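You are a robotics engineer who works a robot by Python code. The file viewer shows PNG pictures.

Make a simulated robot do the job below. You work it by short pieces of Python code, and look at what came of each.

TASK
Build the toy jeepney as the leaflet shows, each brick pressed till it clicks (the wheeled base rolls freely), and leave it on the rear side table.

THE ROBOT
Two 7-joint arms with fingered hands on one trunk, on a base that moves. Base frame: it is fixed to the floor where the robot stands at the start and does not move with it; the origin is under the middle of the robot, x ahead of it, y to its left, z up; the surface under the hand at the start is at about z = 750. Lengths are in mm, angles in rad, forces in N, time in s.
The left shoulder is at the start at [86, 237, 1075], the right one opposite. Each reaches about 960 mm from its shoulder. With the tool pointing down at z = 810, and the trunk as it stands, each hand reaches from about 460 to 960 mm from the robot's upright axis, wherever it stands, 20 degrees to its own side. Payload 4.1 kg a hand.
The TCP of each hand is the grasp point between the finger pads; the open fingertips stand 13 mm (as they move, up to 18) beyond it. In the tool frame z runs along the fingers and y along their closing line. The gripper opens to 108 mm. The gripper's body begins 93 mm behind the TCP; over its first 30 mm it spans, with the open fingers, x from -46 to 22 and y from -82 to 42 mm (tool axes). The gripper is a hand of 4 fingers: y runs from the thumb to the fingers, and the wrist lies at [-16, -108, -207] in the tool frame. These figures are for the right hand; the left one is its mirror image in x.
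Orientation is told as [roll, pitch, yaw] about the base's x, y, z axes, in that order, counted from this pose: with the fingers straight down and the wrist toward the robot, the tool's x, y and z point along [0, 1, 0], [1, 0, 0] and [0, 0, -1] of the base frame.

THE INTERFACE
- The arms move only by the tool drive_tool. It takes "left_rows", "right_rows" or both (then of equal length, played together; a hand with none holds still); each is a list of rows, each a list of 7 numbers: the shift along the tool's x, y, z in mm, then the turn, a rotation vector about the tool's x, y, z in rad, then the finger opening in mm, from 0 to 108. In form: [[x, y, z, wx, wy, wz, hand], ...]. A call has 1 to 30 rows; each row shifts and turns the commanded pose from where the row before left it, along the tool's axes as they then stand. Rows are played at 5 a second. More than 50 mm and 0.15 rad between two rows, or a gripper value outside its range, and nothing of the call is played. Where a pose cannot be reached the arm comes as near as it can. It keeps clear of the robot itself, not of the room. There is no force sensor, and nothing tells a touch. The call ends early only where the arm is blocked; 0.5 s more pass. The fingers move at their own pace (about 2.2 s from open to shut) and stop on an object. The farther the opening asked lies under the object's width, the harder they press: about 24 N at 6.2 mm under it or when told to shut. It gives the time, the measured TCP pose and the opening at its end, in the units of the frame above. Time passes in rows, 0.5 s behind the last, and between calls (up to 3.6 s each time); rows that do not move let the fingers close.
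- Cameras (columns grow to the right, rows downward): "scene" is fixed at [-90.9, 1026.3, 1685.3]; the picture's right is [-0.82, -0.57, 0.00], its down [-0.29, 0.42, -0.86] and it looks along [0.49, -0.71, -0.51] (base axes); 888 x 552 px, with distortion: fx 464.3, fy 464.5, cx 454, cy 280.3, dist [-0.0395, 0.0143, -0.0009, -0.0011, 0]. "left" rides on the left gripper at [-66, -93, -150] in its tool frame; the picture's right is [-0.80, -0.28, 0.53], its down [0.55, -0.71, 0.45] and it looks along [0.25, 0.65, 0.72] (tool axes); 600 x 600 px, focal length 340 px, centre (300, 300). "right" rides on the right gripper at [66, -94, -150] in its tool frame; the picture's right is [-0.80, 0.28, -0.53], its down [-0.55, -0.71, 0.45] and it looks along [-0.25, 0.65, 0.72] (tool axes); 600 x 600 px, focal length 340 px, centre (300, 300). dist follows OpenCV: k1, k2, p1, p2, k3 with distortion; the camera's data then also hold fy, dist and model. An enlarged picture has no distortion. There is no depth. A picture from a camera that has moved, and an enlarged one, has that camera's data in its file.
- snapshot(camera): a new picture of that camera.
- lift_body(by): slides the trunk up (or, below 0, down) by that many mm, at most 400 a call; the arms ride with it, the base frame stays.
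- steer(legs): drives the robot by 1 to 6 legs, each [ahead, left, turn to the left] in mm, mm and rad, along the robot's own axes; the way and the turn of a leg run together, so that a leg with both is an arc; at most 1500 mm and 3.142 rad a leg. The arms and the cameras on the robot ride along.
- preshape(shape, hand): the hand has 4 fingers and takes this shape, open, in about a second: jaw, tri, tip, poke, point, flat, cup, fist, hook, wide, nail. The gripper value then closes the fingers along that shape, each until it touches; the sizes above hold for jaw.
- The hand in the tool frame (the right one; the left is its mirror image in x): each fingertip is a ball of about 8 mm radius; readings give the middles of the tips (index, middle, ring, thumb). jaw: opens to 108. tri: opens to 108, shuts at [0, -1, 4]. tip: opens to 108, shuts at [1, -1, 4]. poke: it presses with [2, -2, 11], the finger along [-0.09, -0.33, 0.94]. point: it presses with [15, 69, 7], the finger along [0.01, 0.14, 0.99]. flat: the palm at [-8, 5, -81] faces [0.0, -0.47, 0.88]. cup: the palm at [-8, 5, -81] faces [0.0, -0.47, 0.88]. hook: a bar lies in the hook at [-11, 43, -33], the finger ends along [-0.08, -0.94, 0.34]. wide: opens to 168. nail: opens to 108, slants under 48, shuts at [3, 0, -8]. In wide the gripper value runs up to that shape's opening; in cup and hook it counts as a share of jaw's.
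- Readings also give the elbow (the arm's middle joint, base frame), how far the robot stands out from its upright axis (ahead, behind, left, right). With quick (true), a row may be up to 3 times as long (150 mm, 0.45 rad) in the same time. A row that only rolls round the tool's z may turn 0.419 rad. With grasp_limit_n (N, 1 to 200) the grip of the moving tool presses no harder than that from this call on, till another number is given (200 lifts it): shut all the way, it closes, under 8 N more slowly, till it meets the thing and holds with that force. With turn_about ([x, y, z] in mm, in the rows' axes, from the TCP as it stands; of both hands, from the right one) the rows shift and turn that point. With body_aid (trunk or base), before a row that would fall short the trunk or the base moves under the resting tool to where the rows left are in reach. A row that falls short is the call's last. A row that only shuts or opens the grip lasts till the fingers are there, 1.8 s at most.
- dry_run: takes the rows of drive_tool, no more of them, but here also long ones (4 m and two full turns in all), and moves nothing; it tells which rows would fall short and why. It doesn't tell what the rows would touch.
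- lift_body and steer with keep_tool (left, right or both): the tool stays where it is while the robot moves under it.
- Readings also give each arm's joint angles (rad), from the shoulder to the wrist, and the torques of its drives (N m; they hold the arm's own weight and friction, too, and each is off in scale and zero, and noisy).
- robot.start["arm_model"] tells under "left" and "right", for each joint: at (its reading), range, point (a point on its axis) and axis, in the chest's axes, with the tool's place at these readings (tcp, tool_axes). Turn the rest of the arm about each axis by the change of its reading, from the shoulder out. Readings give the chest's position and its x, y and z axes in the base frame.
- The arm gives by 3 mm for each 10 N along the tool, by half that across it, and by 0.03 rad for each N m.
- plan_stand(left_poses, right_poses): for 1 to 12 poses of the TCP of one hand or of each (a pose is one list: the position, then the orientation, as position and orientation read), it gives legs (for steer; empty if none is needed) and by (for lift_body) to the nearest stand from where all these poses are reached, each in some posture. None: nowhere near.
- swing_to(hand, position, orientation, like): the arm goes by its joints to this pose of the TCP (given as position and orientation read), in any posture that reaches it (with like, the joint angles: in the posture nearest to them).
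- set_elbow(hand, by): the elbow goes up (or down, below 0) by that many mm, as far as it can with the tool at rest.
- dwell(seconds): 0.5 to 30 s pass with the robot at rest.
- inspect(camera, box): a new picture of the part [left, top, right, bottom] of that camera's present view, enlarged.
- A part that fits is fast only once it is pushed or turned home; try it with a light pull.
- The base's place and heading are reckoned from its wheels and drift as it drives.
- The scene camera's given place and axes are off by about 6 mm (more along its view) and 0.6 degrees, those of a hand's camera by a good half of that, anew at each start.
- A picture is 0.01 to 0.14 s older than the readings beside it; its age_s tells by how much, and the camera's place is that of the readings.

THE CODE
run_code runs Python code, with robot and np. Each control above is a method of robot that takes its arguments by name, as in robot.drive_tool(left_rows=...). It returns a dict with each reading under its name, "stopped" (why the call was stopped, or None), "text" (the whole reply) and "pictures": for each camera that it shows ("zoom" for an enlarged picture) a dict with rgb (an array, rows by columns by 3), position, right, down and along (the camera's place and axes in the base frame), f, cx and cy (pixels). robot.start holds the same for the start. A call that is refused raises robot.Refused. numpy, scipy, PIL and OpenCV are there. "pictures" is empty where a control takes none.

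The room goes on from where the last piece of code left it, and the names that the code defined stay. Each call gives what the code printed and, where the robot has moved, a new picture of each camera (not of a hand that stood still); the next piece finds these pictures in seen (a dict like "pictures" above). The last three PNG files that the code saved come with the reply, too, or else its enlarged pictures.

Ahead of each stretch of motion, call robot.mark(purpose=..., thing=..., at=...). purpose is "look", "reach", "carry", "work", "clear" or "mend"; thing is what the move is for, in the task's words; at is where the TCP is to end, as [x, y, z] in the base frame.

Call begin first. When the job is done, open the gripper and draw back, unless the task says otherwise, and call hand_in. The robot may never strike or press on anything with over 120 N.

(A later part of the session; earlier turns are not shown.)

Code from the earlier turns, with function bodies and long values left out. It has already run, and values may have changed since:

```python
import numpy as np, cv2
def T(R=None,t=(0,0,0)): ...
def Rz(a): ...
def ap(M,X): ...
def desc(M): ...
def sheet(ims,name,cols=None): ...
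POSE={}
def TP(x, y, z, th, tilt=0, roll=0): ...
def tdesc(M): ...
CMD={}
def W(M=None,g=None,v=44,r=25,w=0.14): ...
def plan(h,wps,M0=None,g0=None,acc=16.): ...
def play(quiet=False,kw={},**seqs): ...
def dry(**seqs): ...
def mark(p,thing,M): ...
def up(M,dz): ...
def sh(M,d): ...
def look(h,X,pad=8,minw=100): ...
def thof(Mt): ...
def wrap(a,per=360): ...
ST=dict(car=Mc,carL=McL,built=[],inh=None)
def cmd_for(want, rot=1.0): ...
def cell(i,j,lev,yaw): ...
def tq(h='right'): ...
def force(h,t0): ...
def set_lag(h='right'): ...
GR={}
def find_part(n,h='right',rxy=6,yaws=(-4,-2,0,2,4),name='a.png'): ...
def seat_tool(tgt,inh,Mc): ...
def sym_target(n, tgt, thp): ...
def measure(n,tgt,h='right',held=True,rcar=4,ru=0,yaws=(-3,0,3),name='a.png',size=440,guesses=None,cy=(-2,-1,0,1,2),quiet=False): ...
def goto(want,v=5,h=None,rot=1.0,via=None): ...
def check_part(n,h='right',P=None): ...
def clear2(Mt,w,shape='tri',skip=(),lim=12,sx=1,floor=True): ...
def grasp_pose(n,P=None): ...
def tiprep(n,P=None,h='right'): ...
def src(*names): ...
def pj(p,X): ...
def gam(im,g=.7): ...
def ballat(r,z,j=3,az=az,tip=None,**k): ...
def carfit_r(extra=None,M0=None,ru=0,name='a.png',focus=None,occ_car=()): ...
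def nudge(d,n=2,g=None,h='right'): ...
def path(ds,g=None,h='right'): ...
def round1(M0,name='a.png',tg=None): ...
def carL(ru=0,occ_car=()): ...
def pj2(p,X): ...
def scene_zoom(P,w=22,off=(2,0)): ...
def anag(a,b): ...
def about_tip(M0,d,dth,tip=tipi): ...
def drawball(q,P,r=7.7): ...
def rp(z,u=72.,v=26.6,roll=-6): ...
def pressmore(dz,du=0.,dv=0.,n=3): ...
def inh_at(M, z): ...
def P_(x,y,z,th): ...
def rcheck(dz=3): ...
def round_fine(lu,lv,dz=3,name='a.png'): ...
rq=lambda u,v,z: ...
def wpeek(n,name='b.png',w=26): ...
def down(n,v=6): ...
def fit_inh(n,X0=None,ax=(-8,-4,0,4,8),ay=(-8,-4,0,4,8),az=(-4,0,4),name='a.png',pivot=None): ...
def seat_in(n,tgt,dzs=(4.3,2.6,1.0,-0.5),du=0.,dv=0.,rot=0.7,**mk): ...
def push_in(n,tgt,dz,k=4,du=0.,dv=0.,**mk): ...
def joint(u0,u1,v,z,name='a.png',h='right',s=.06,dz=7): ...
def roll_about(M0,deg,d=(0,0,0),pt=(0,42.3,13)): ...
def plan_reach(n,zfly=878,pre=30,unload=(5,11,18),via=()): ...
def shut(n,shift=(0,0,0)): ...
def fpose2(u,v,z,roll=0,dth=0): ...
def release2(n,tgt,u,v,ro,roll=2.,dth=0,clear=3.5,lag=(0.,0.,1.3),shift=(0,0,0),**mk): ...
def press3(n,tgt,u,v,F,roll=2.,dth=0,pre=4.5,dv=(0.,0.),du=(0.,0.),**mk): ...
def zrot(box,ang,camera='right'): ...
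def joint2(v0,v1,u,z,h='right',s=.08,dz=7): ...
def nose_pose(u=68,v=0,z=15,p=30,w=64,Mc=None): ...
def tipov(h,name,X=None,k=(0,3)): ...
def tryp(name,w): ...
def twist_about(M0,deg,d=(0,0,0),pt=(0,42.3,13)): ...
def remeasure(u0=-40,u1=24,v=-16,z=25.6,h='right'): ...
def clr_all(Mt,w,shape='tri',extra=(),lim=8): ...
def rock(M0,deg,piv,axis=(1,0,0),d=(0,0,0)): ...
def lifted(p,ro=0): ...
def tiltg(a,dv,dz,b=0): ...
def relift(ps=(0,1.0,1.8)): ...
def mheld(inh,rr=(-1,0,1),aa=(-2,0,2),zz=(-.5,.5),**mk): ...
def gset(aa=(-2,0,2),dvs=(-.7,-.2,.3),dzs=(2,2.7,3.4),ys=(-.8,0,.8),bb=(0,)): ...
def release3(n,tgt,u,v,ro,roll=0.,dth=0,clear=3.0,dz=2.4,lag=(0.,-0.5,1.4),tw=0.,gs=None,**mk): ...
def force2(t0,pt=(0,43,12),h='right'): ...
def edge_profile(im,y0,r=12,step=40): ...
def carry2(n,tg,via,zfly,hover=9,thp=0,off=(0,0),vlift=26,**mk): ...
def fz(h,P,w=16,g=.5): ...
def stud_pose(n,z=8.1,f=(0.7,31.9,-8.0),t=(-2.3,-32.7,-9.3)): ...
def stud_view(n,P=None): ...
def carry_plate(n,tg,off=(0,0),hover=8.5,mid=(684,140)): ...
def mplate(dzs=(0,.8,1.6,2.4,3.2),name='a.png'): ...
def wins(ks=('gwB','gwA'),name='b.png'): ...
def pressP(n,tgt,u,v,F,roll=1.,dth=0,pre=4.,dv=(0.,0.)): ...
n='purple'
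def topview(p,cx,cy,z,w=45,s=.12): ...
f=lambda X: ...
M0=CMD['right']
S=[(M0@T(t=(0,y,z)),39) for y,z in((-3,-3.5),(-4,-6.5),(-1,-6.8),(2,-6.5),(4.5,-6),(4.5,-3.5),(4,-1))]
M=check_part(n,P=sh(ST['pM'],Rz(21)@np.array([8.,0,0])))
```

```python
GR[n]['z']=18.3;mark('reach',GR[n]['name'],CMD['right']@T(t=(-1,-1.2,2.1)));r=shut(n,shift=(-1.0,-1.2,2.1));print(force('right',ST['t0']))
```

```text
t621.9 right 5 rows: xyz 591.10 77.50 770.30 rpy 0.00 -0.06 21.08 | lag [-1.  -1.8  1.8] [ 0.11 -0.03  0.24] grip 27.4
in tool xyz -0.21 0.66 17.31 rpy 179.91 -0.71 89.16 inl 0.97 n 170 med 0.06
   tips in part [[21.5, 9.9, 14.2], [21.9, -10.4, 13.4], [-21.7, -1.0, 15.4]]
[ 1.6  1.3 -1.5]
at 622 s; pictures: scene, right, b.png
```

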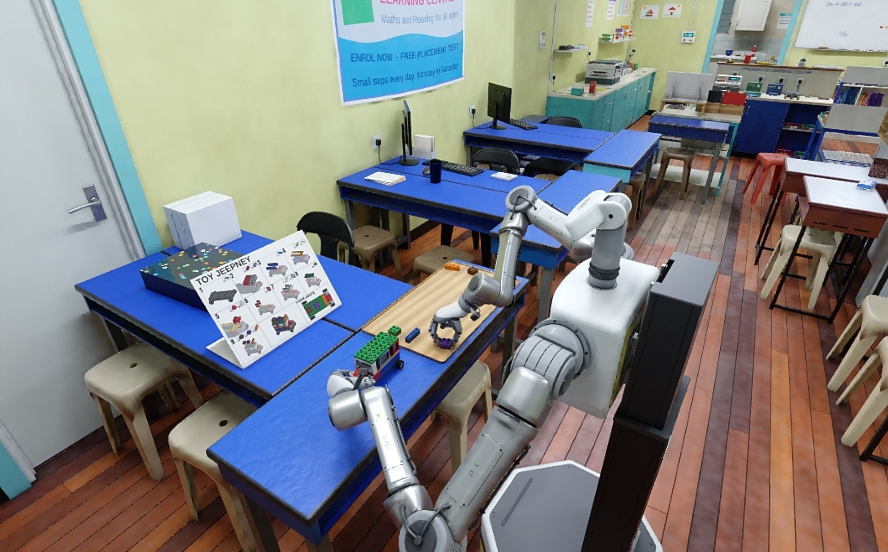

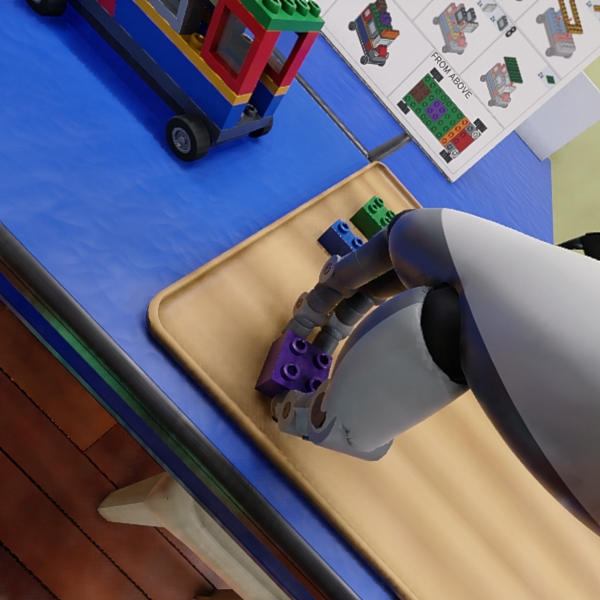

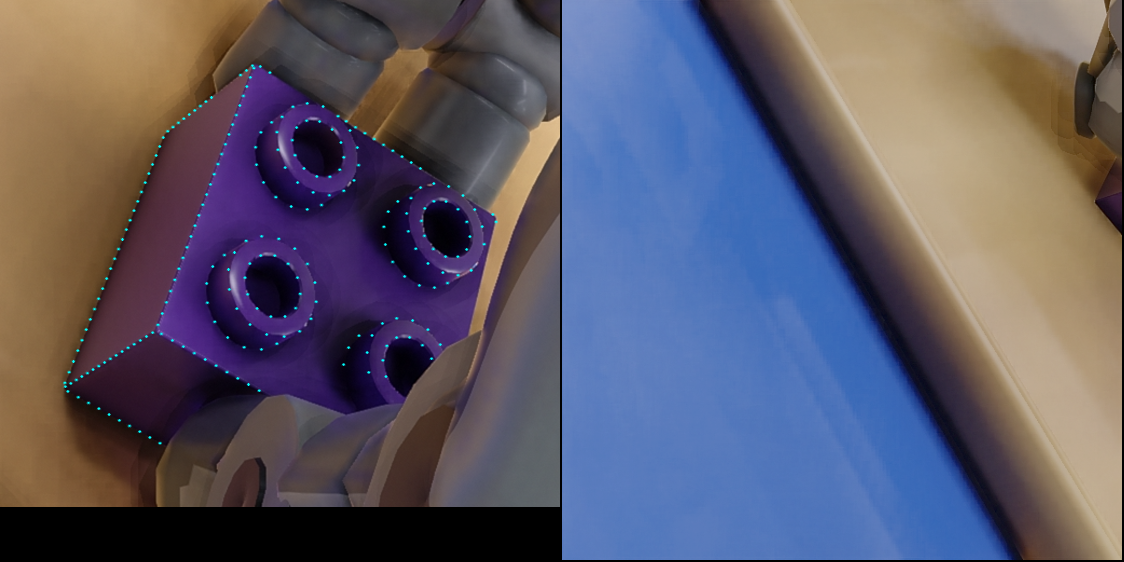

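```python
t_=sym_target(n,cell(3.5,1.5,11,0),0);print(desc(t_),tdesc(seat_tool(t_,ST['inh'],ST['car'])))
assert abs(wrap(thof(seat_tool(t_,ST['inh'],ST['car']))-6,180))<10
tgt=carry2(n,cell(3.5,1.5,11,0),[TP(622,185,888,12)],889,hover=9)
rel=measure(n,tgt,size=560);set_lag()
```

```text
xyz -16.00 0.00 70.40 rpy 0.00 0.00 -90.00 xyz 680.45 293.57 868.15 rpy 0.10 -0.71 5.54
11 every row is in reach
 xyz 680.95 294.37 875.35 rpy 0.10 -0.71 5.54 {}
t624.7 right 11 rows: xyz 678.60 292.70 879.00 rpy -0.11 -0.80 5.61 | lag [-2.4 -1.7  3.7] [-0.21 -0.11  0.08] grip 29.1
 r: du 1.07 dv 2.05 dz 10.14 | rot 0.04 0.47 0.46 [0.96 n 175; car 0.83 n 551]
 l: du 0.63 dv 1.88 dz 10.23 | rot 0.09 0.88 0.86 [0.94 n 179; car 0.86 n 412]
=> du 1.08 dv 2.18 dz 10.35 | rot 0.16 0.69 0.52  (sd [0.12 0.15 0.12])  car 679.7 310.2 781.9 yaw 96.3
   in hand xyz -0.24 0.03 16.66 rpy 179.39 -1.17 89.02
at 625 s; pictures: scene, right, a.png
```

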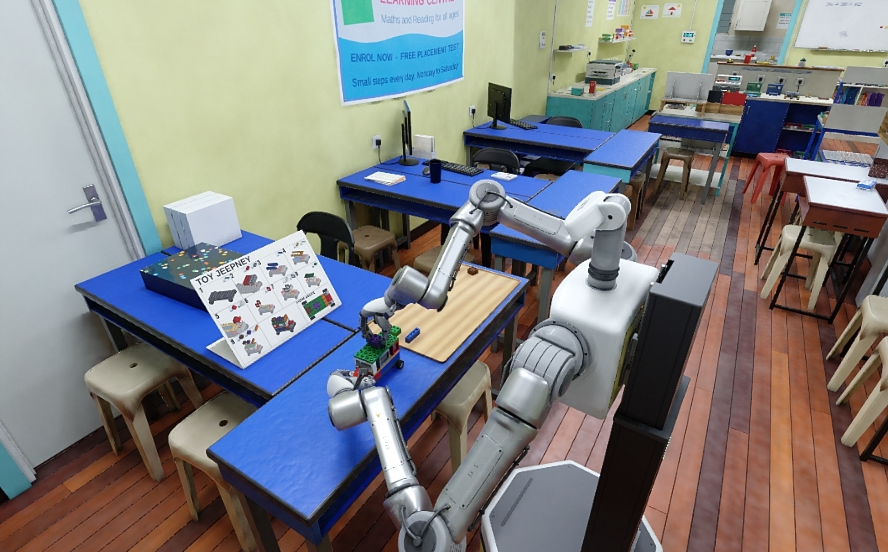

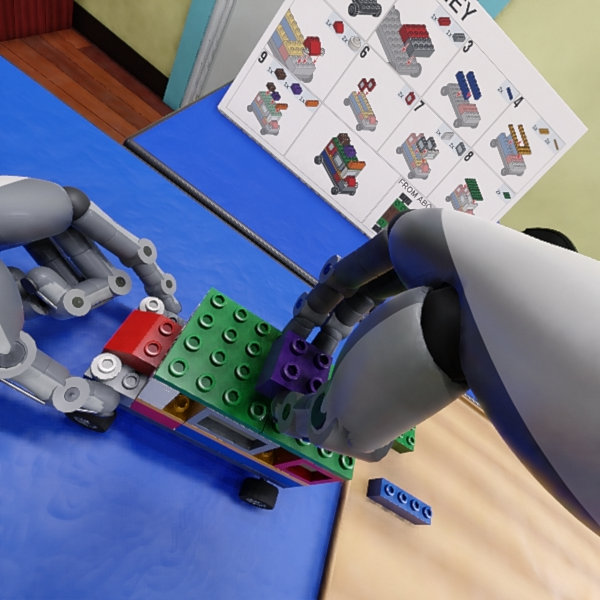

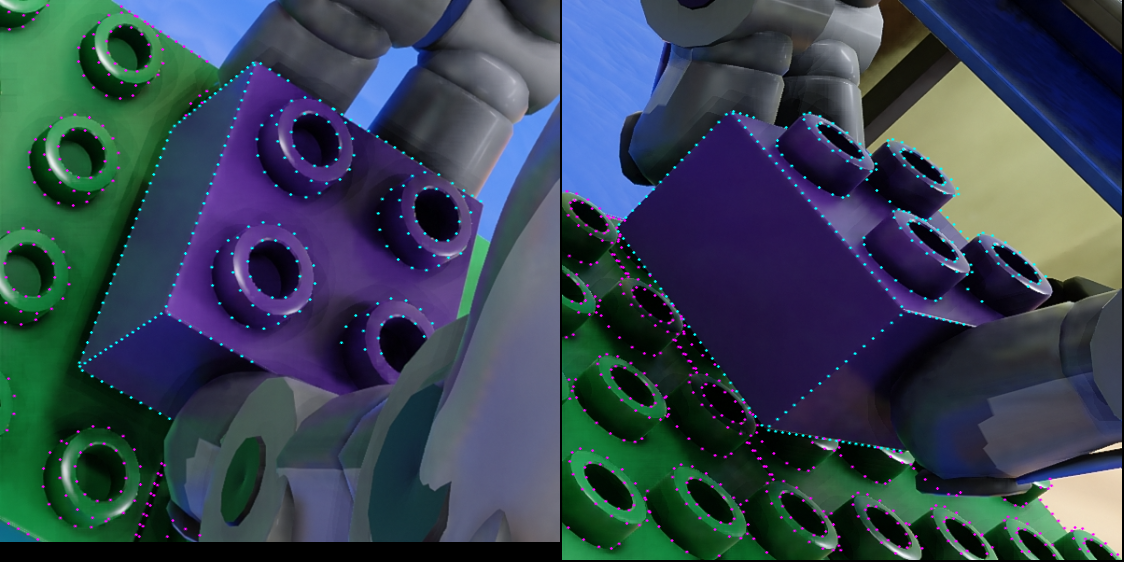

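```python
mark('carry',GR[n]['name'],cmd_for(up(tgt,3.6)))
goto(sh(tgt,(0.2,0.45,5.2)),v=4,rot=0.8);rel=measure(n,tgt,size=560);set_lag()
```

```text
t625.6 right 2 rows: xyz 680.60 292.50 872.40 rpy 0.46 -0.74 5.27 | lag [-2.1 -1.   2.2] [-0.2   0.07  0.16] grip 28.6
 r: du -0.19 dv -0.25 dz 3.38 | rot -0.52 -0.49 0.05 [0.97 n 177; car 0.83 n 459]
 l: du -0.58 dv -0.32 dz 3.68 | rot -0.49 0.06 0.29 [0.94 n 180; car 0.85 n 380]
=> du -0.13 dv -0.02 dz 3.78 | rot -0.41 -0.22 0.05  (sd [0.12 0.15 0.12])  car 679.4 307.4 781.0 yaw 96.1
   in hand xyz -0.05 0.02 16.62 rpy 179.59 -0.66 89.02
at 626 s; pictures: scene, right, a.png
```

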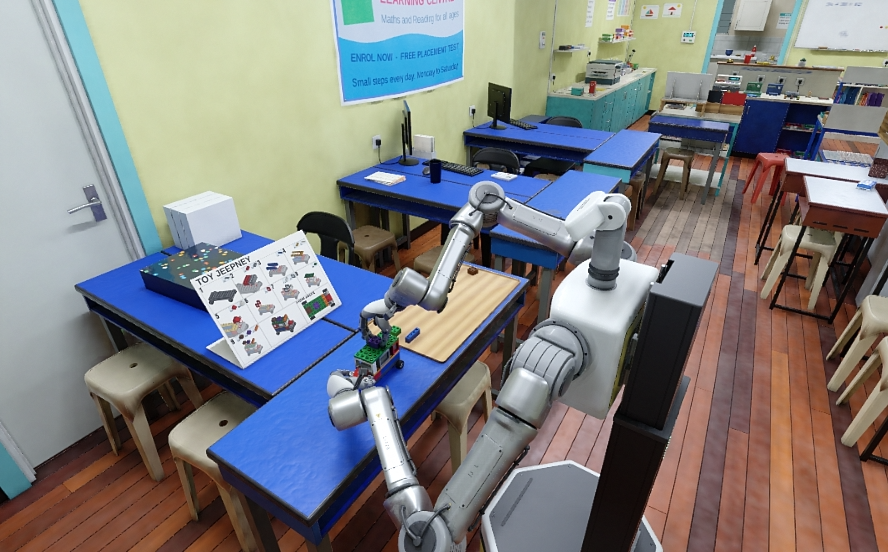

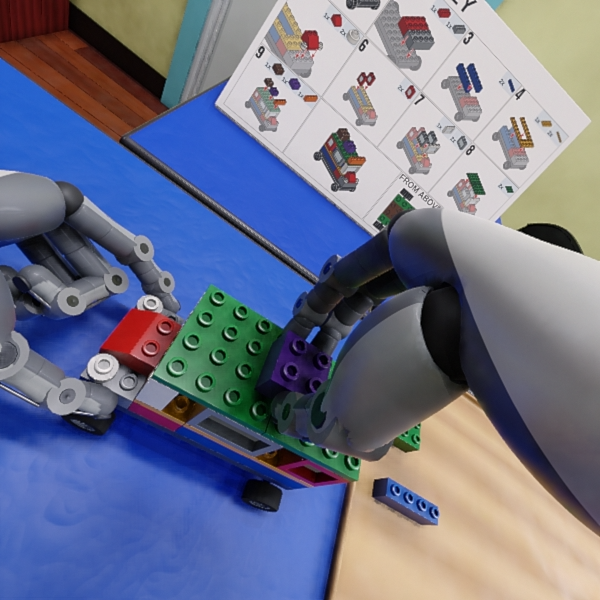

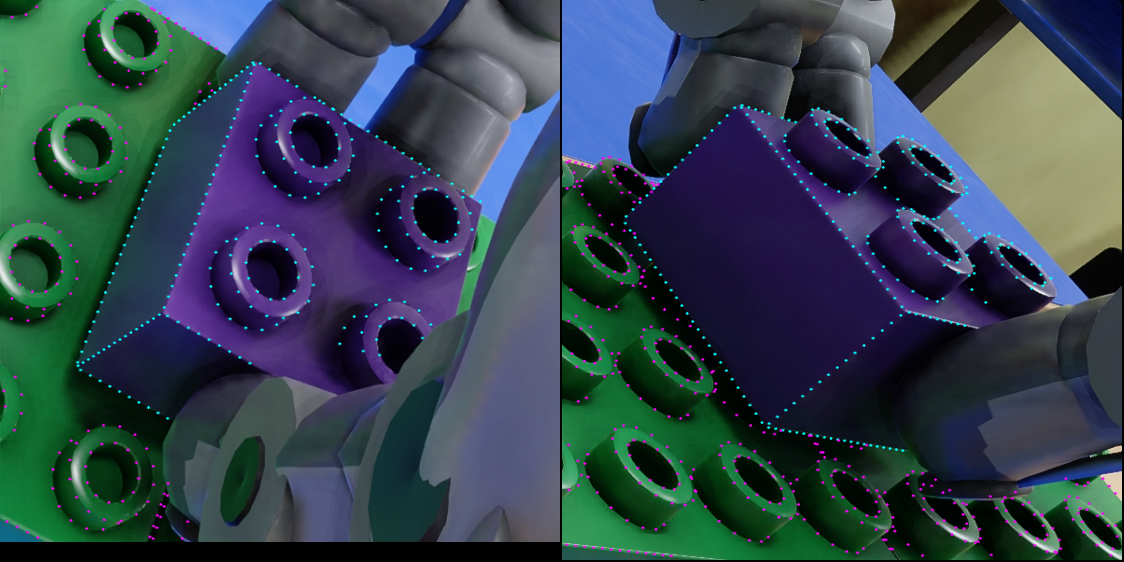

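```python
mark('work',GR[n]['name'],up(CMD['right'],-4));ST['t0']=tq().copy()
path([(0.05,0,-1.0),(0,0,-1.4),(0,0,-1.4)]);print(force('right',ST['t0']));rel=measure(n,tgt,size=560,name='b.png');e=ST['err']
if abs(e[0])<.5 and abs(e[1])<.5 and e[2]<3.5:
    rel=release3(n,tgt,-16,2.5,42,roll=1.5,dz=3.1,clear=2.5,gs=gset(aa=(-3,0,3),dvs=(0,),dzs=(2.4,3.1),ys=(-.5,.5),bb=(-2,0,2)))
```

```text
t627.0 right 3 rows: xyz 680.40 293.30 871.70 rpy 0.63 -0.97 5.10 | lag [-2.3 -0.3  5.3] [-0.01 -0.14 -0.01] grip 29.4
[-0.5 -0.1  6. ]
 r: du -0.20 dv -0.14 dz 2.92 | rot -0.51 -0.13 0.02 [0.97 n 182; car 0.83 n 447]
 l: du -0.70 dv -0.39 dz 3.05 | rot -0.51 0.30 0.41 [0.96 n 182; car 0.85 n 379]
=> du -0.16 dv 0.00 dz 3.20 | rot -0.39 0.08 0.05  (sd [0.13 0.15 0.12])  car 680.9 309.6 780.6 yaw 96.2
   in hand xyz -0.07 0.19 16.21 rpy 179.31 -0.86 88.87
t630.3 right 11 rows: xyz 637.60 289.50 893.90 rpy 1.38 -0.23 6.30 | lag [-0.5  0.3  1.7] [-0.1  -0.24  0.09] grip 67.7
 r: du -0.17 dv -0.47 dz 2.69 | rot -0.75 -0.07 -0.26 [0.99 n 202; car 0.84 n 555]
 l: du -0.86 dv -0.53 dz 2.91 | rot -0.57 -0.13 0.24 [0.93 n 223; car 0.86 n 383]
=> du -0.01 dv -0.08 dz 3.23 | rot -0.65 -0.12 -0.04  (sd [0.11 0.12 0.11])  car 680.0 309.1 781.4 yaw 96.3
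   tips [[-5.8, 1.1, 108.7], [-26.2, 1.8, 108.9], [-20.6, 86.7, 109.7]]
at 630 s; pictures: scene, right, b.png, a.png
```

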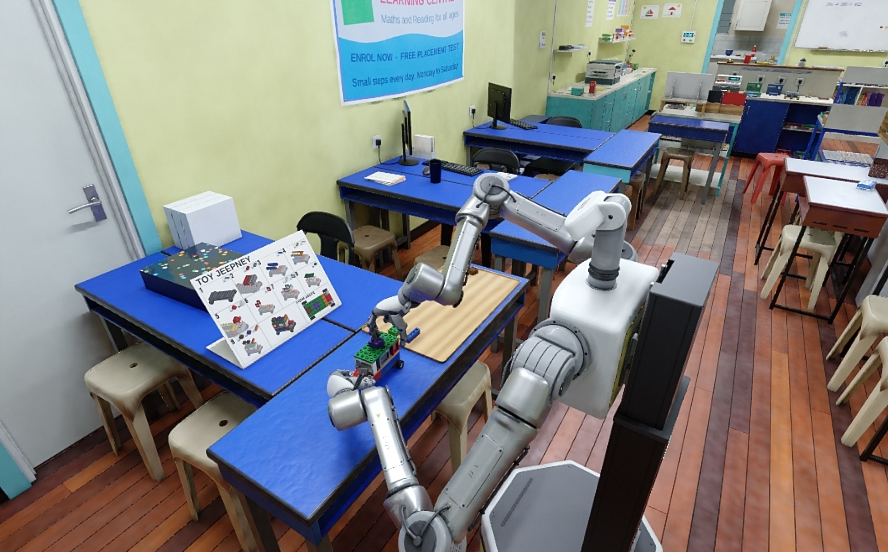

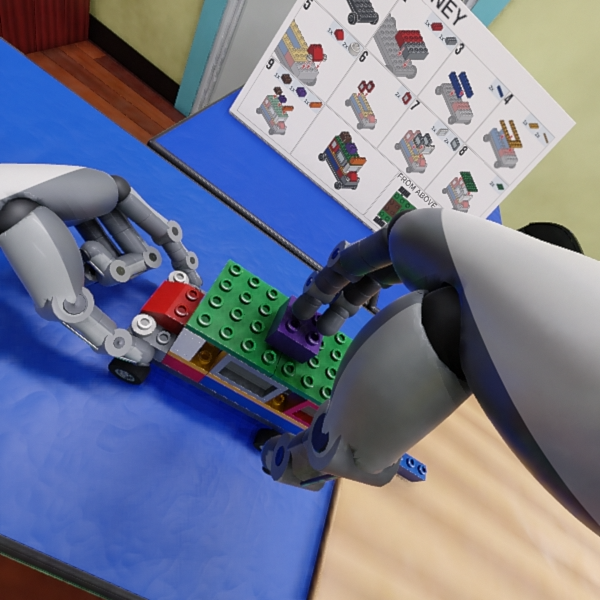

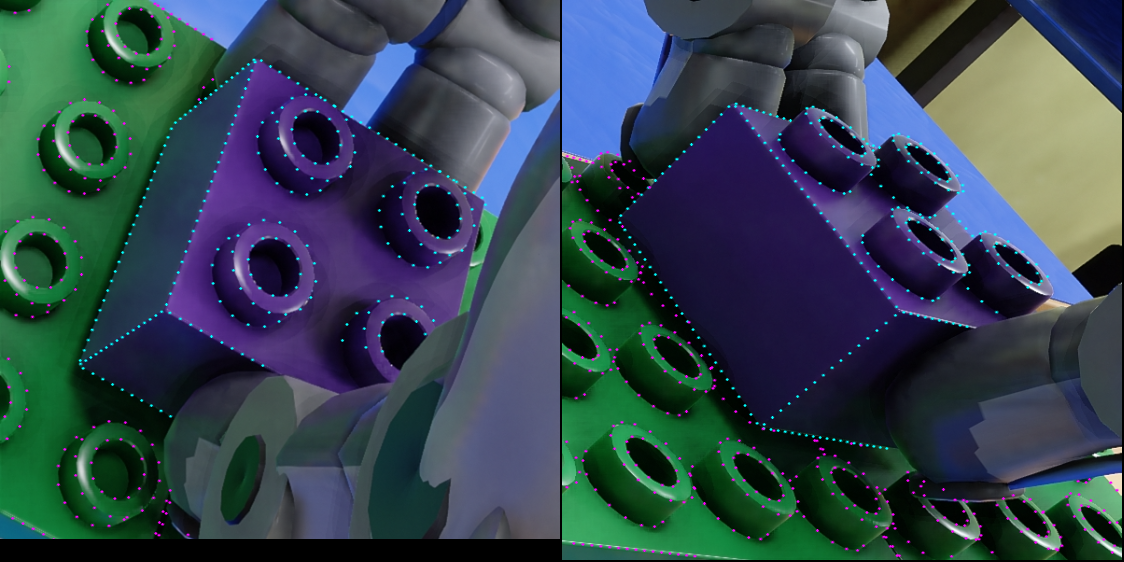

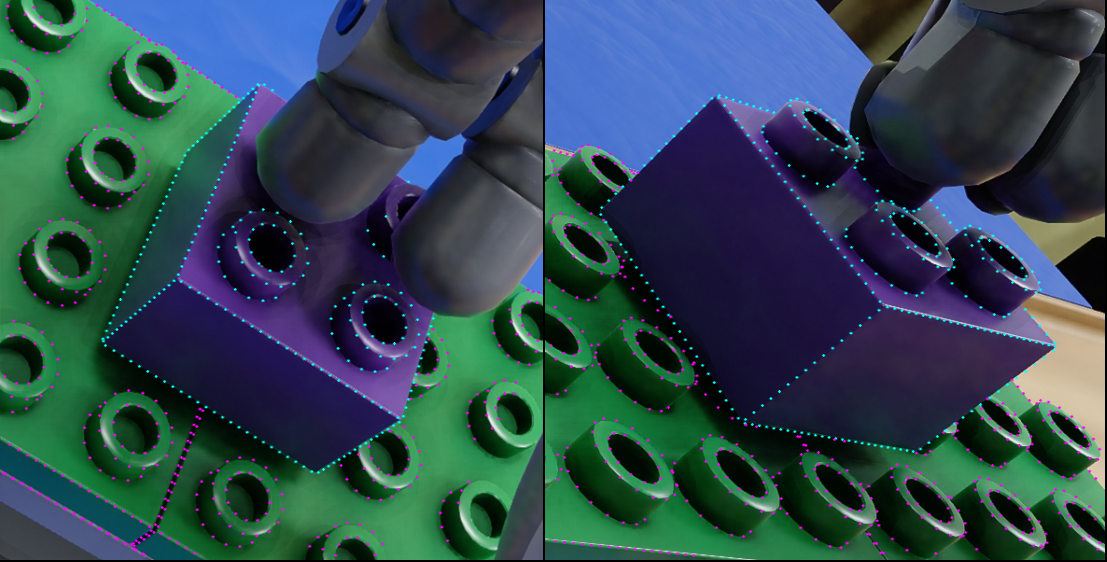

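```python
pressP(n,tgt,-16,3.3,31,roll=1.5,dv=(0,1.2),pre=3.5);rel=mplate()
a=joint2(-20,20,0,70.4,h='left');a2,_=joint(-36,4,16,70.4);sheet([a,a2],'b.png',cols=1)
```

```text
t632.4 right 8 rows: xyz 634.40 287.80 885.20 rpy 1.43 -2.52 6.36 | lag [-0.1 -1.  14.2] [ 0.21 -2.51  0.05] grip 69.3
   force [-2.5  2.7 30.4] [-3.4  2.2 28.9]
 r: du -0.10 dv -0.60 dz -0.46 | rot -0.51 -0.25 -0.29 [0.96 n 144; car 0.83 n 491]
 l: du -0.59 dv -0.45 dz -0.22 | rot -0.25 -0.30 0.20 [0.94 n 160; car 0.87 n 384]
=> du 0.07 dv -0.08 dz 0.02 | rot -0.23 -0.33 -0.11  (sd [0.14 0.15 0.13])  car 679.8 309.4 781.8 yaw 96.3
   tips [[-6.1, 4.0, 102.4], [-25.0, 3.1, 102.6], [-21.2, 89.5, 100.2]]
at 632 s; pictures: scene, right, a.png, b.png
```

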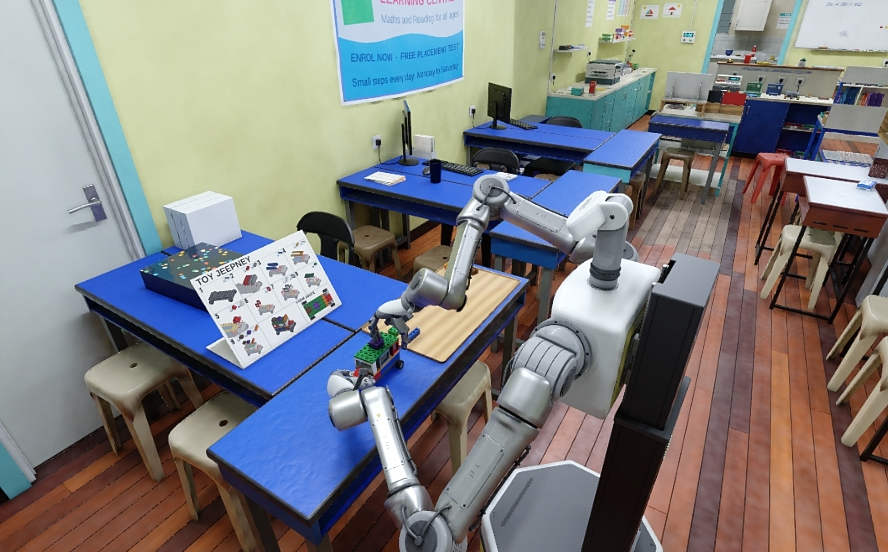

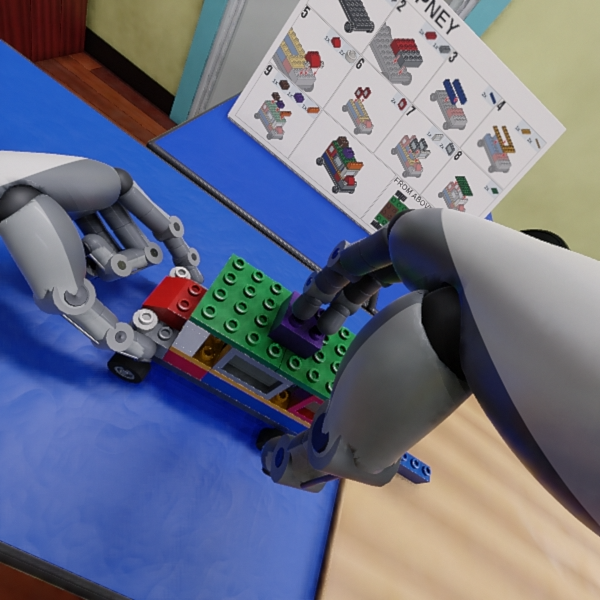

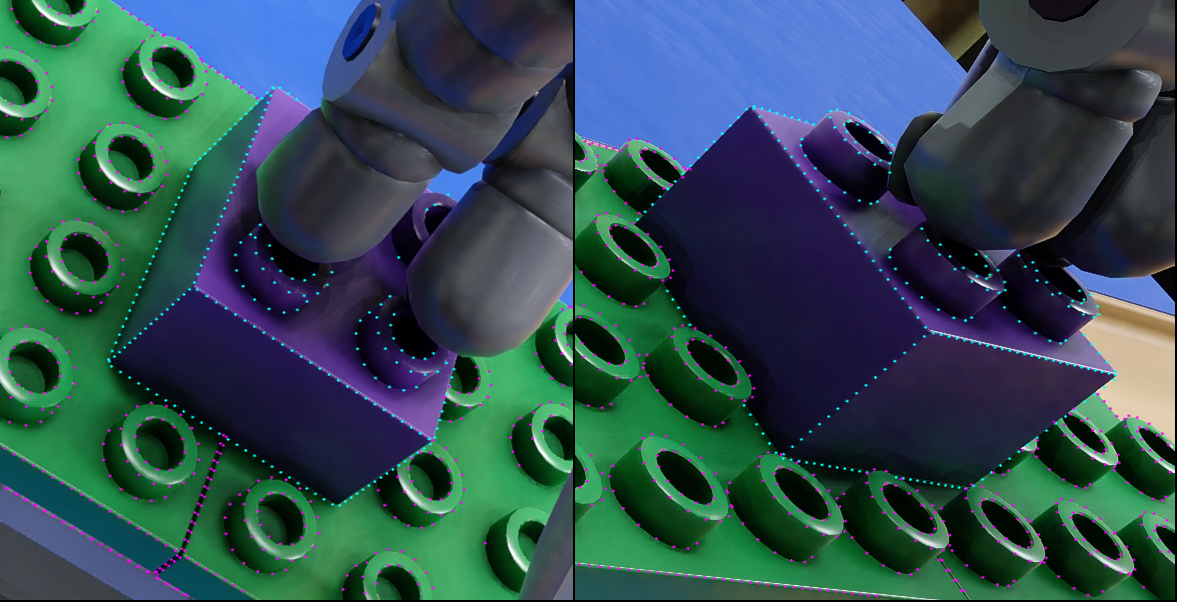

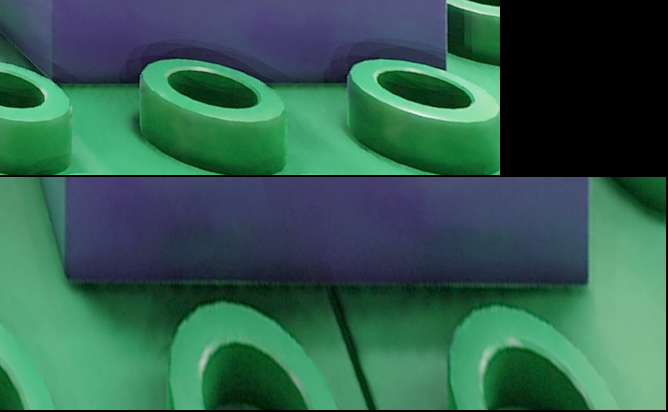

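```python
ST['built'].append((n,tgt.copy()));n='brown';GR[n]=dict(name='brown 2x2 brick',th=-13,z=18.0,w=31.6,open=42,sq=7,shape='tri',off=(0.3,0.3))
Mg=grasp_pose(n);print(tdesc(Mg),clear2(Mg,42,skip=(n,),lim=20))
M0=CMD['right'];Mpre=up(Mg,26);mark('reach',GR[n]['name'],Mg)
s1=[(sh(M0,ST['car'][:3,:3]@np.array([0,dv,z])),70) for dv,z in((0,4),(0,8),(-.3,12),(-.6,17),(-.8,24))]
s=s1+plan('right',[W(up(s1[-1][0],12),70,v=14,r=8),W(TP(680,130,900,0),60,r=50),W(up(Mpre,40),42,r=25),W(Mpre,42,v=20)],M0=s1[-1][0],g0=70)
d=dry(right=s);print(len(s),d[:22]);assert d.startswith('every')
for k,(M_,g) in enumerate(s[5:]):
    c=clear2(M_,g,skip=(n,),lim=5,floor=False)
    if c: print(k,c)
play(right=s);print(find_part(n,rxy=8));find_part('orange',rxy=8,name='b.png')
```

```text
xyz 780.99 -371.90 770.00 rpy 0.00 0.00 -13.42 {'orange': (13.0, 'index'), 'floor-index': 6.2, 'floor-middle': 6.2, 'floor-thumb': 6.3}
25 every row is in reach

t638.7 right 25 rows: xyz 781.20 -371.40 797.30 rpy -0.11 0.00 -12.95 | lag [0.2 0.5 1.3] [-0.11  0.03  0.47] grip 42.2
brown xyz 781.93 -371.96 752.35 rpy 0.11 0.06 77.07 inl 0.98 n 220 med 0.05 moved [1.3 0.2 0.3]
0.98
orange xyz 868.31 -349.53 751.69 rpy -0.28 -0.21 18.16 inl 0.98 n 308 med 0.07 moved [ 1.7  0.  -0.3]
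at 639 s; pictures: scene, right, a.png, b.png
```

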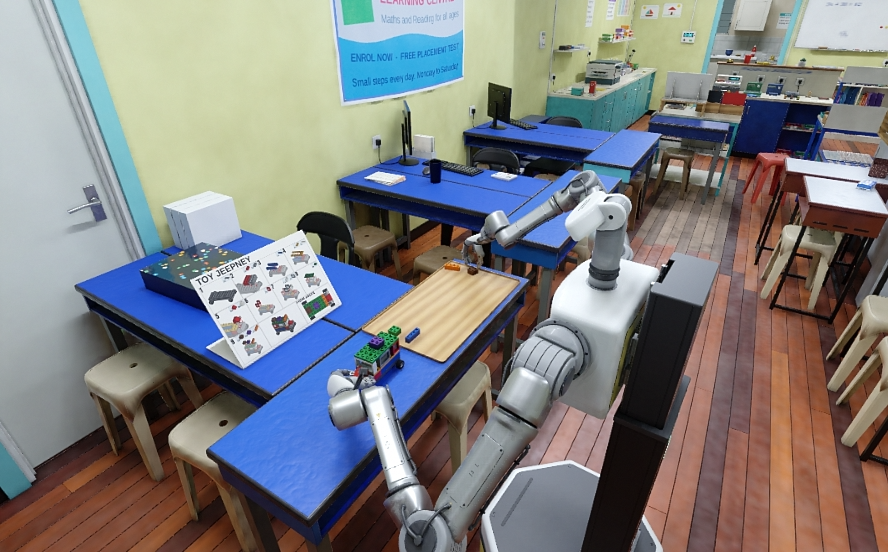

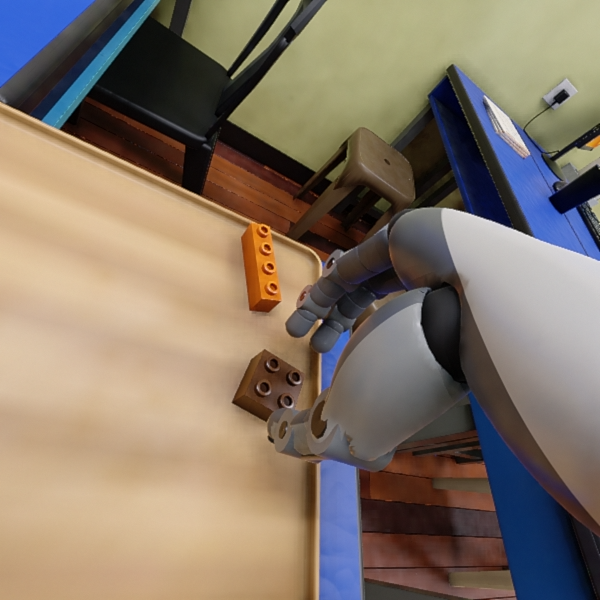

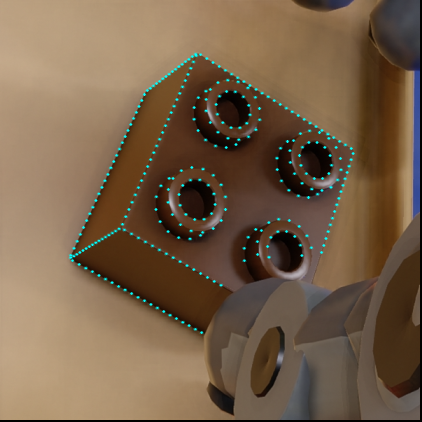

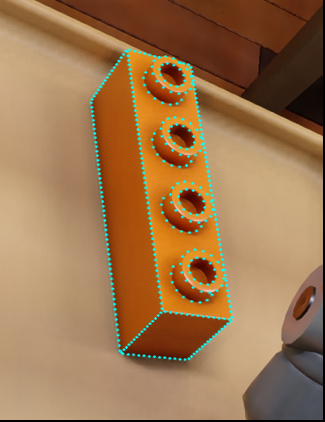

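```python
q=look('right',np.array([[835+a,-365+b,755] for a in(-85,85) for b in(-55,55)]),1)
cx,cy,w_,s_=835,-365,90,.2
im=topview(q,cx,cy,760,w=w_,s=s_).copy();f=lambda X:(int((cy+w_-X[1])/s_),int((cx+w_-X[0])/s_))
for y in range(-420,-300,20): cv2.line(im,f((cx+w_,y)),f((cx-w_,y)),(0,120,255),1);cv2.putText(im,str(y),f((cx+w_-4,y)),0,.45,(255,0,0))
for x in range(760,920,20): cv2.putText(im,str(x),f((x,cy+w_)),0,.45,(255,0,0))
for k,th,w,c in(('brown',-13,42,(0,255,0)),('orange',108.2,27,(255,0,0)),('orange',-71.8,27,(0,0,255))):
    Mg=TP(*POSE[k][:3,3],th)
    for t in([9,w/2+8,0],[-9.5,w/2+8,0],[0.6-.073*w,-w/2-8,0]): cv2.circle(im,f(ap(Mg,np.array(t))),int(8.3/s_),c,1)
sheet([im],'a.png')
```

```text
at 639 s; pictures: a.png
```

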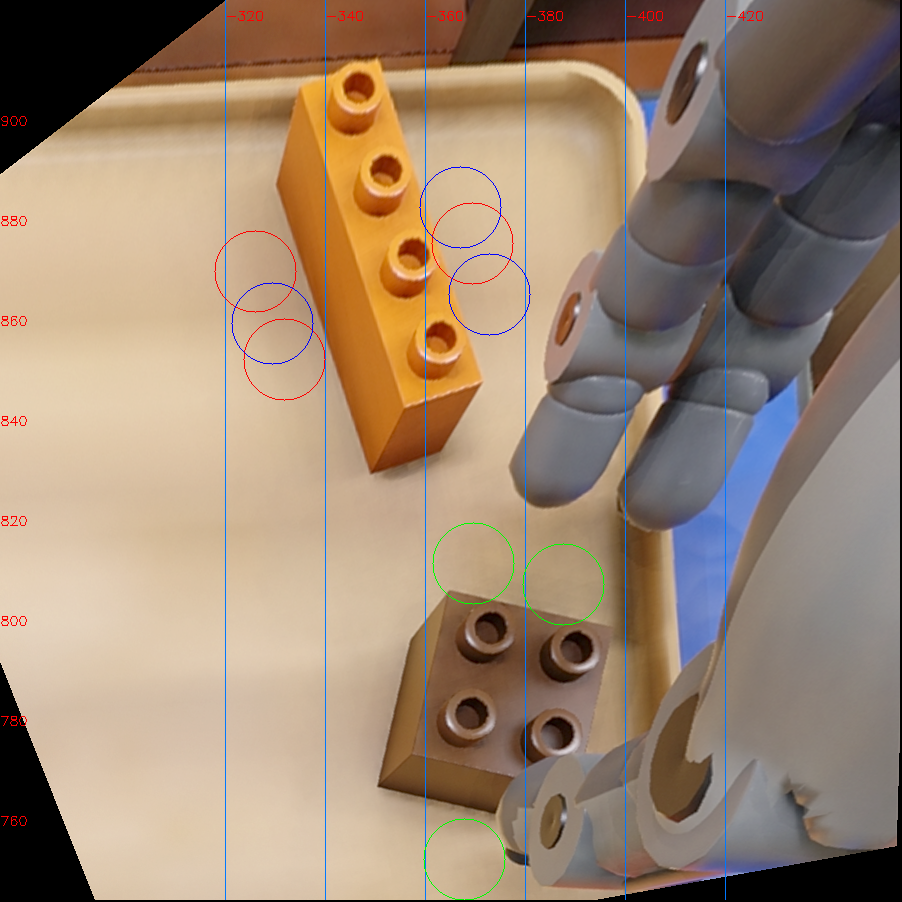

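```python
M=down(n)
```

```text
[('orange', 9.3)]
t640.0 right 4 rows: xyz 781.50 -371.80 771.40 rpy -0.11 -0.11 -12.95 | lag [ 1.4 -0.8  2.2] [-0.16 -0.05  0.33] grip 42.2
[ 2.4  1.  -0.9]
in tool xyz 0.08 -0.55 18.18 rpy -179.81 -0.10 0.03 inl 0.98 n 210 med 0.07 | z 751.5 tips [[8.8, 28.6, 3.9], [-9.4, 29.1, 3.7], [-27.4, -7.8, -59.8], [-2.4, -28.8, 3.1]]
   tips in part frame [[8.6, -29.1, 16.0], [-9.6, -29.6, 16.3], [-2.7, 28.3, 16.7]] tool [[8.8, 28.6, 3.9], [-9.4, 29.1, 3.7], [-2.4, -28.8, 3.1]]
at 640 s; pictures: scene, right, a.png
```

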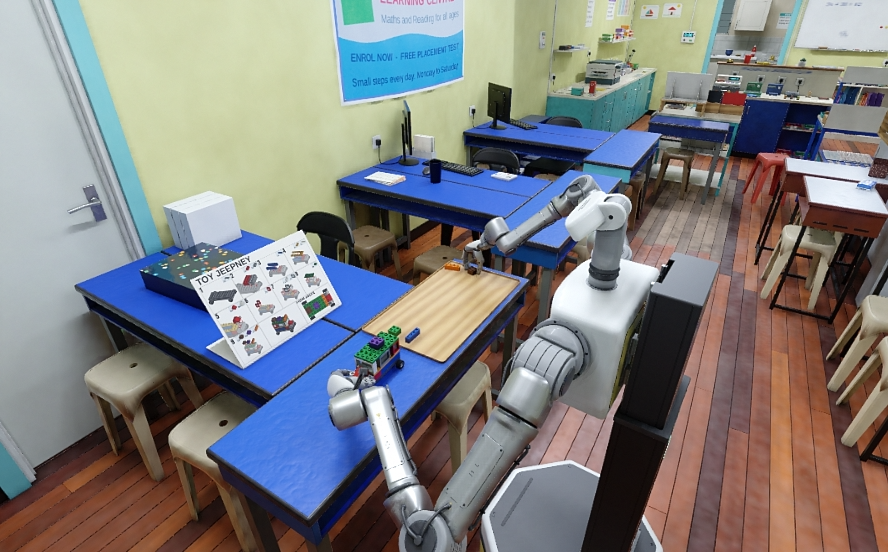

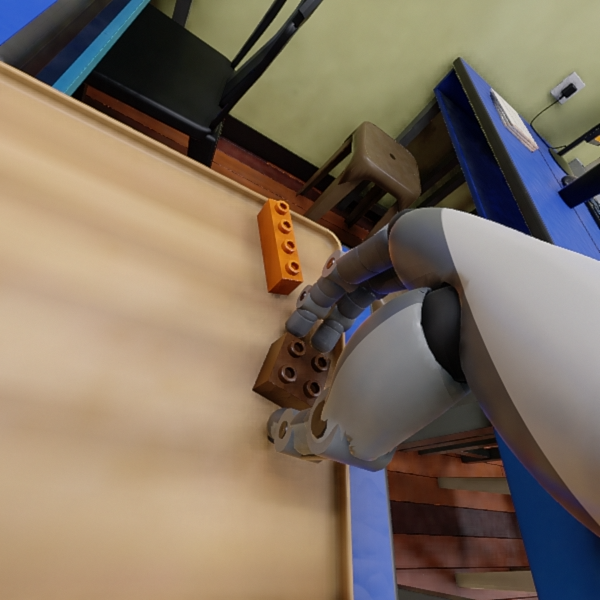

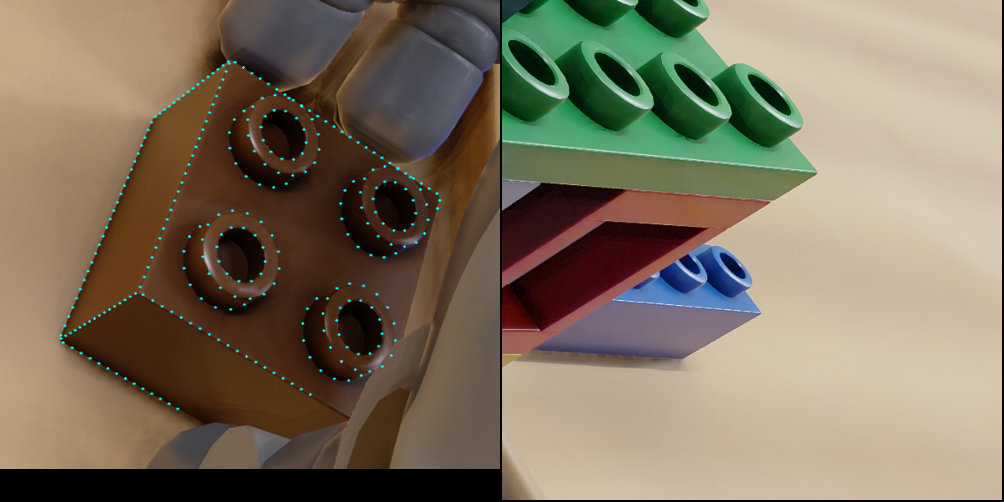

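```python
r=shut(n,shift=(0.1,-0.3,0.2));X=ST['inh'];assert abs(X[2,3]-17.8)<2 and np.hypot(X[0,3],X[1,3])<2.5
t_=sym_target(n,cell(0.5,1.5,11,0),0);print(desc(t_),tdesc(seat_tool(t_,ST['inh'],ST['car'])))
assert abs(wrap(thof(seat_tool(t_,ST['inh'],ST['car']))-6,180))<10
tgt=carry2(n,cell(0.5,1.5,11,0),[TP(700,110,888,3)],889,hover=9,off=(-0.8,-1.5))
rel=measure(n,tgt,size=560);set_lag()
```

```text
t642.2 right 5 rows: xyz 779.50 -370.80 770.30 rpy -0.11 -0.11 -12.95 | lag [-0.4 -0.   1.3] [-0.16 -0.05  0.33] grip 27.6
in tool xyz 0.51 -0.42 16.19 rpy -178.06 -0.72 0.00 inl 0.94 n 188 med 0.05
   tips in part [[7.8, -23.3, 12.9], [-11.1, -23.7, 12.7], [-1.8, 20.3, 13.6]]
xyz -64.00 0.00 70.40 rpy 0.00 0.00 0.00 xyz 686.77 245.01 868.40 rpy 0.72 -1.94 6.32
19 every row is in reach
 xyz 688.85 245.18 875.60 rpy 0.72 -1.94 6.32 {'gA-thumb': 6.5}
t647.3 right 19 rows: xyz 686.40 242.60 877.10 rpy 0.74 -1.83 6.53 | lag [-2.4 -2.6  1.5] [0.01 0.11 0.21] grip 27.7
 r: du -1.38 dv -0.57 dz 7.99 | rot -0.52 0.80 0.91 [0.96 n 175; car 0.86 n 397]
 l: du -2.06 dv -0.67 dz 8.68 | rot -0.67 1.41 1.38 [0.92 n 159; car 0.85 n 412]
=> du -1.20 dv -0.18 dz 8.83 | rot -0.53 1.16 1.03  (sd [0.12 0.15 0.12])  car 679.9 308.4 780.6 yaw 96.3
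   in hand xyz 0.13 0.48 16.93 rpy -178.41 -1.94 -0.83
at 647 s; pictures: scene, right, b.png, a.png
```

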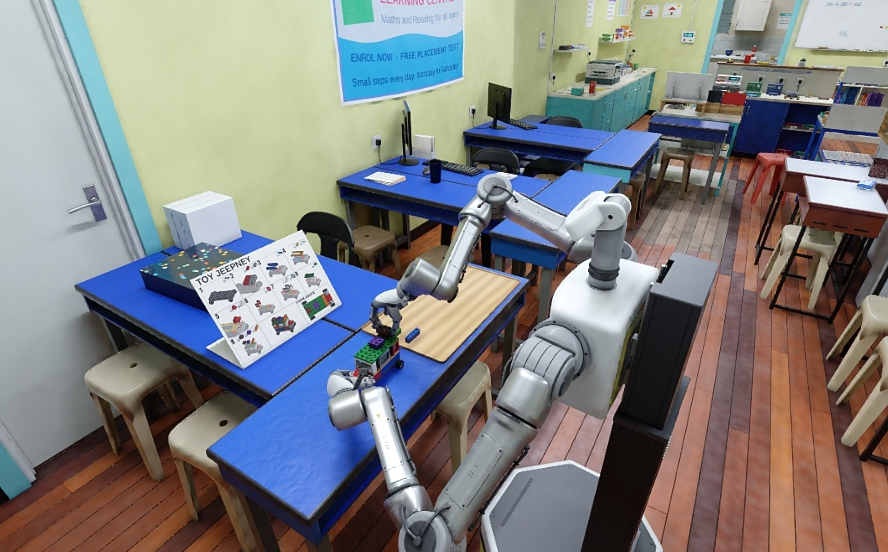

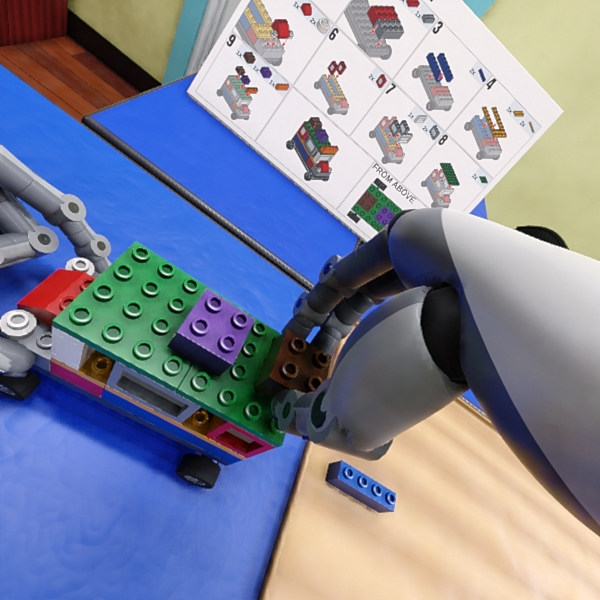

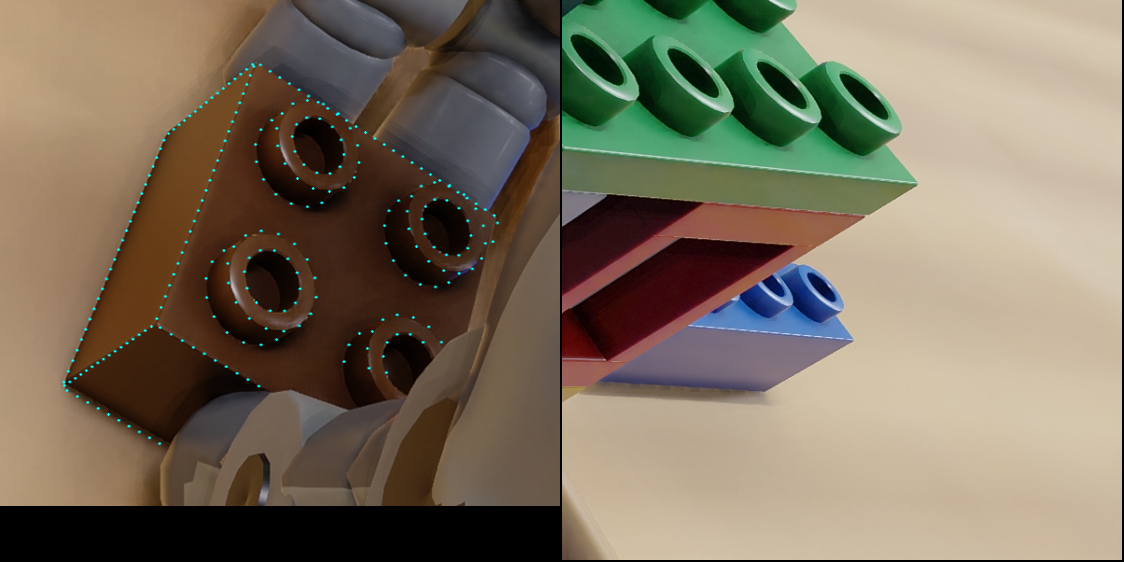

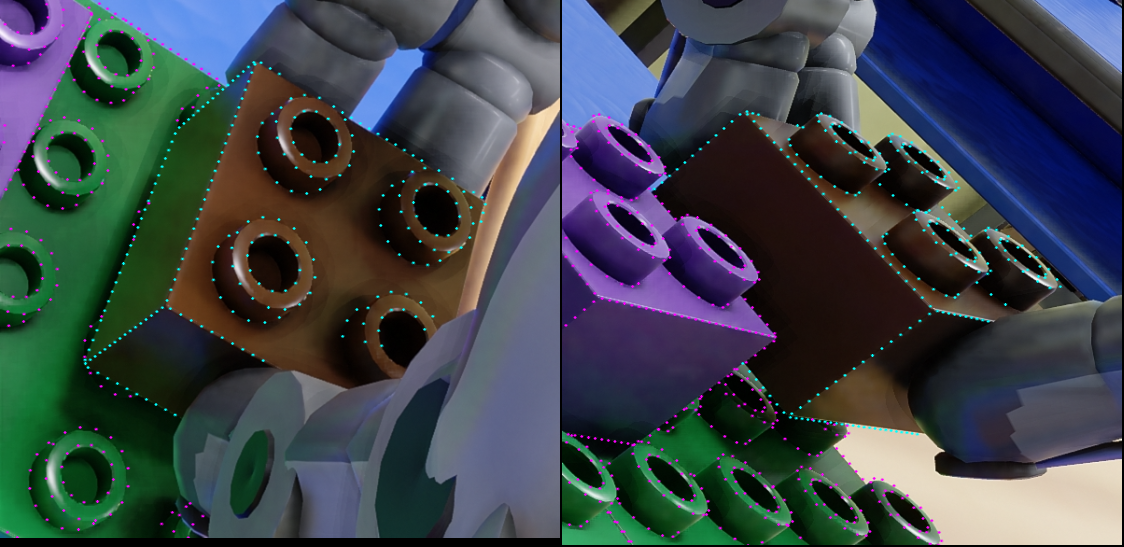

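```python
mark('carry',GR[n]['name'],cmd_for(up(tgt,3.6)))
goto(sh(tgt,(-0.1,0.0,5.0)),v=4,rot=0.8);rel=measure(n,tgt,size=560);set_lag()
```

```text
t648.3 right 2 rows: xyz 687.40 245.50 874.20 rpy 1.55 -1.83 5.84 | lag [-1.3 -0.5  2.4] [-0.07 -0.33  0.37] grip 28.7
 r: du 0.08 dv -0.94 dz 4.15 | rot -0.38 -0.50 0.40 [0.97 n 170; car 0.87 n 381]
 l: du -0.69 dv -1.00 dz 4.72 | rot -0.37 0.21 0.74 [0.92 n 151; car 0.85 n 408]
=> du 0.22 dv -0.58 dz 4.89 | rot -0.32 -0.13 0.51  (sd [0.13 0.16 0.12])  car 681.9 309.7 781.3 yaw 96.3
   in hand xyz 0.27 0.47 17.00 rpy -178.21 -1.47 -1.03
at 648 s; pictures: scene, right, a.png
```

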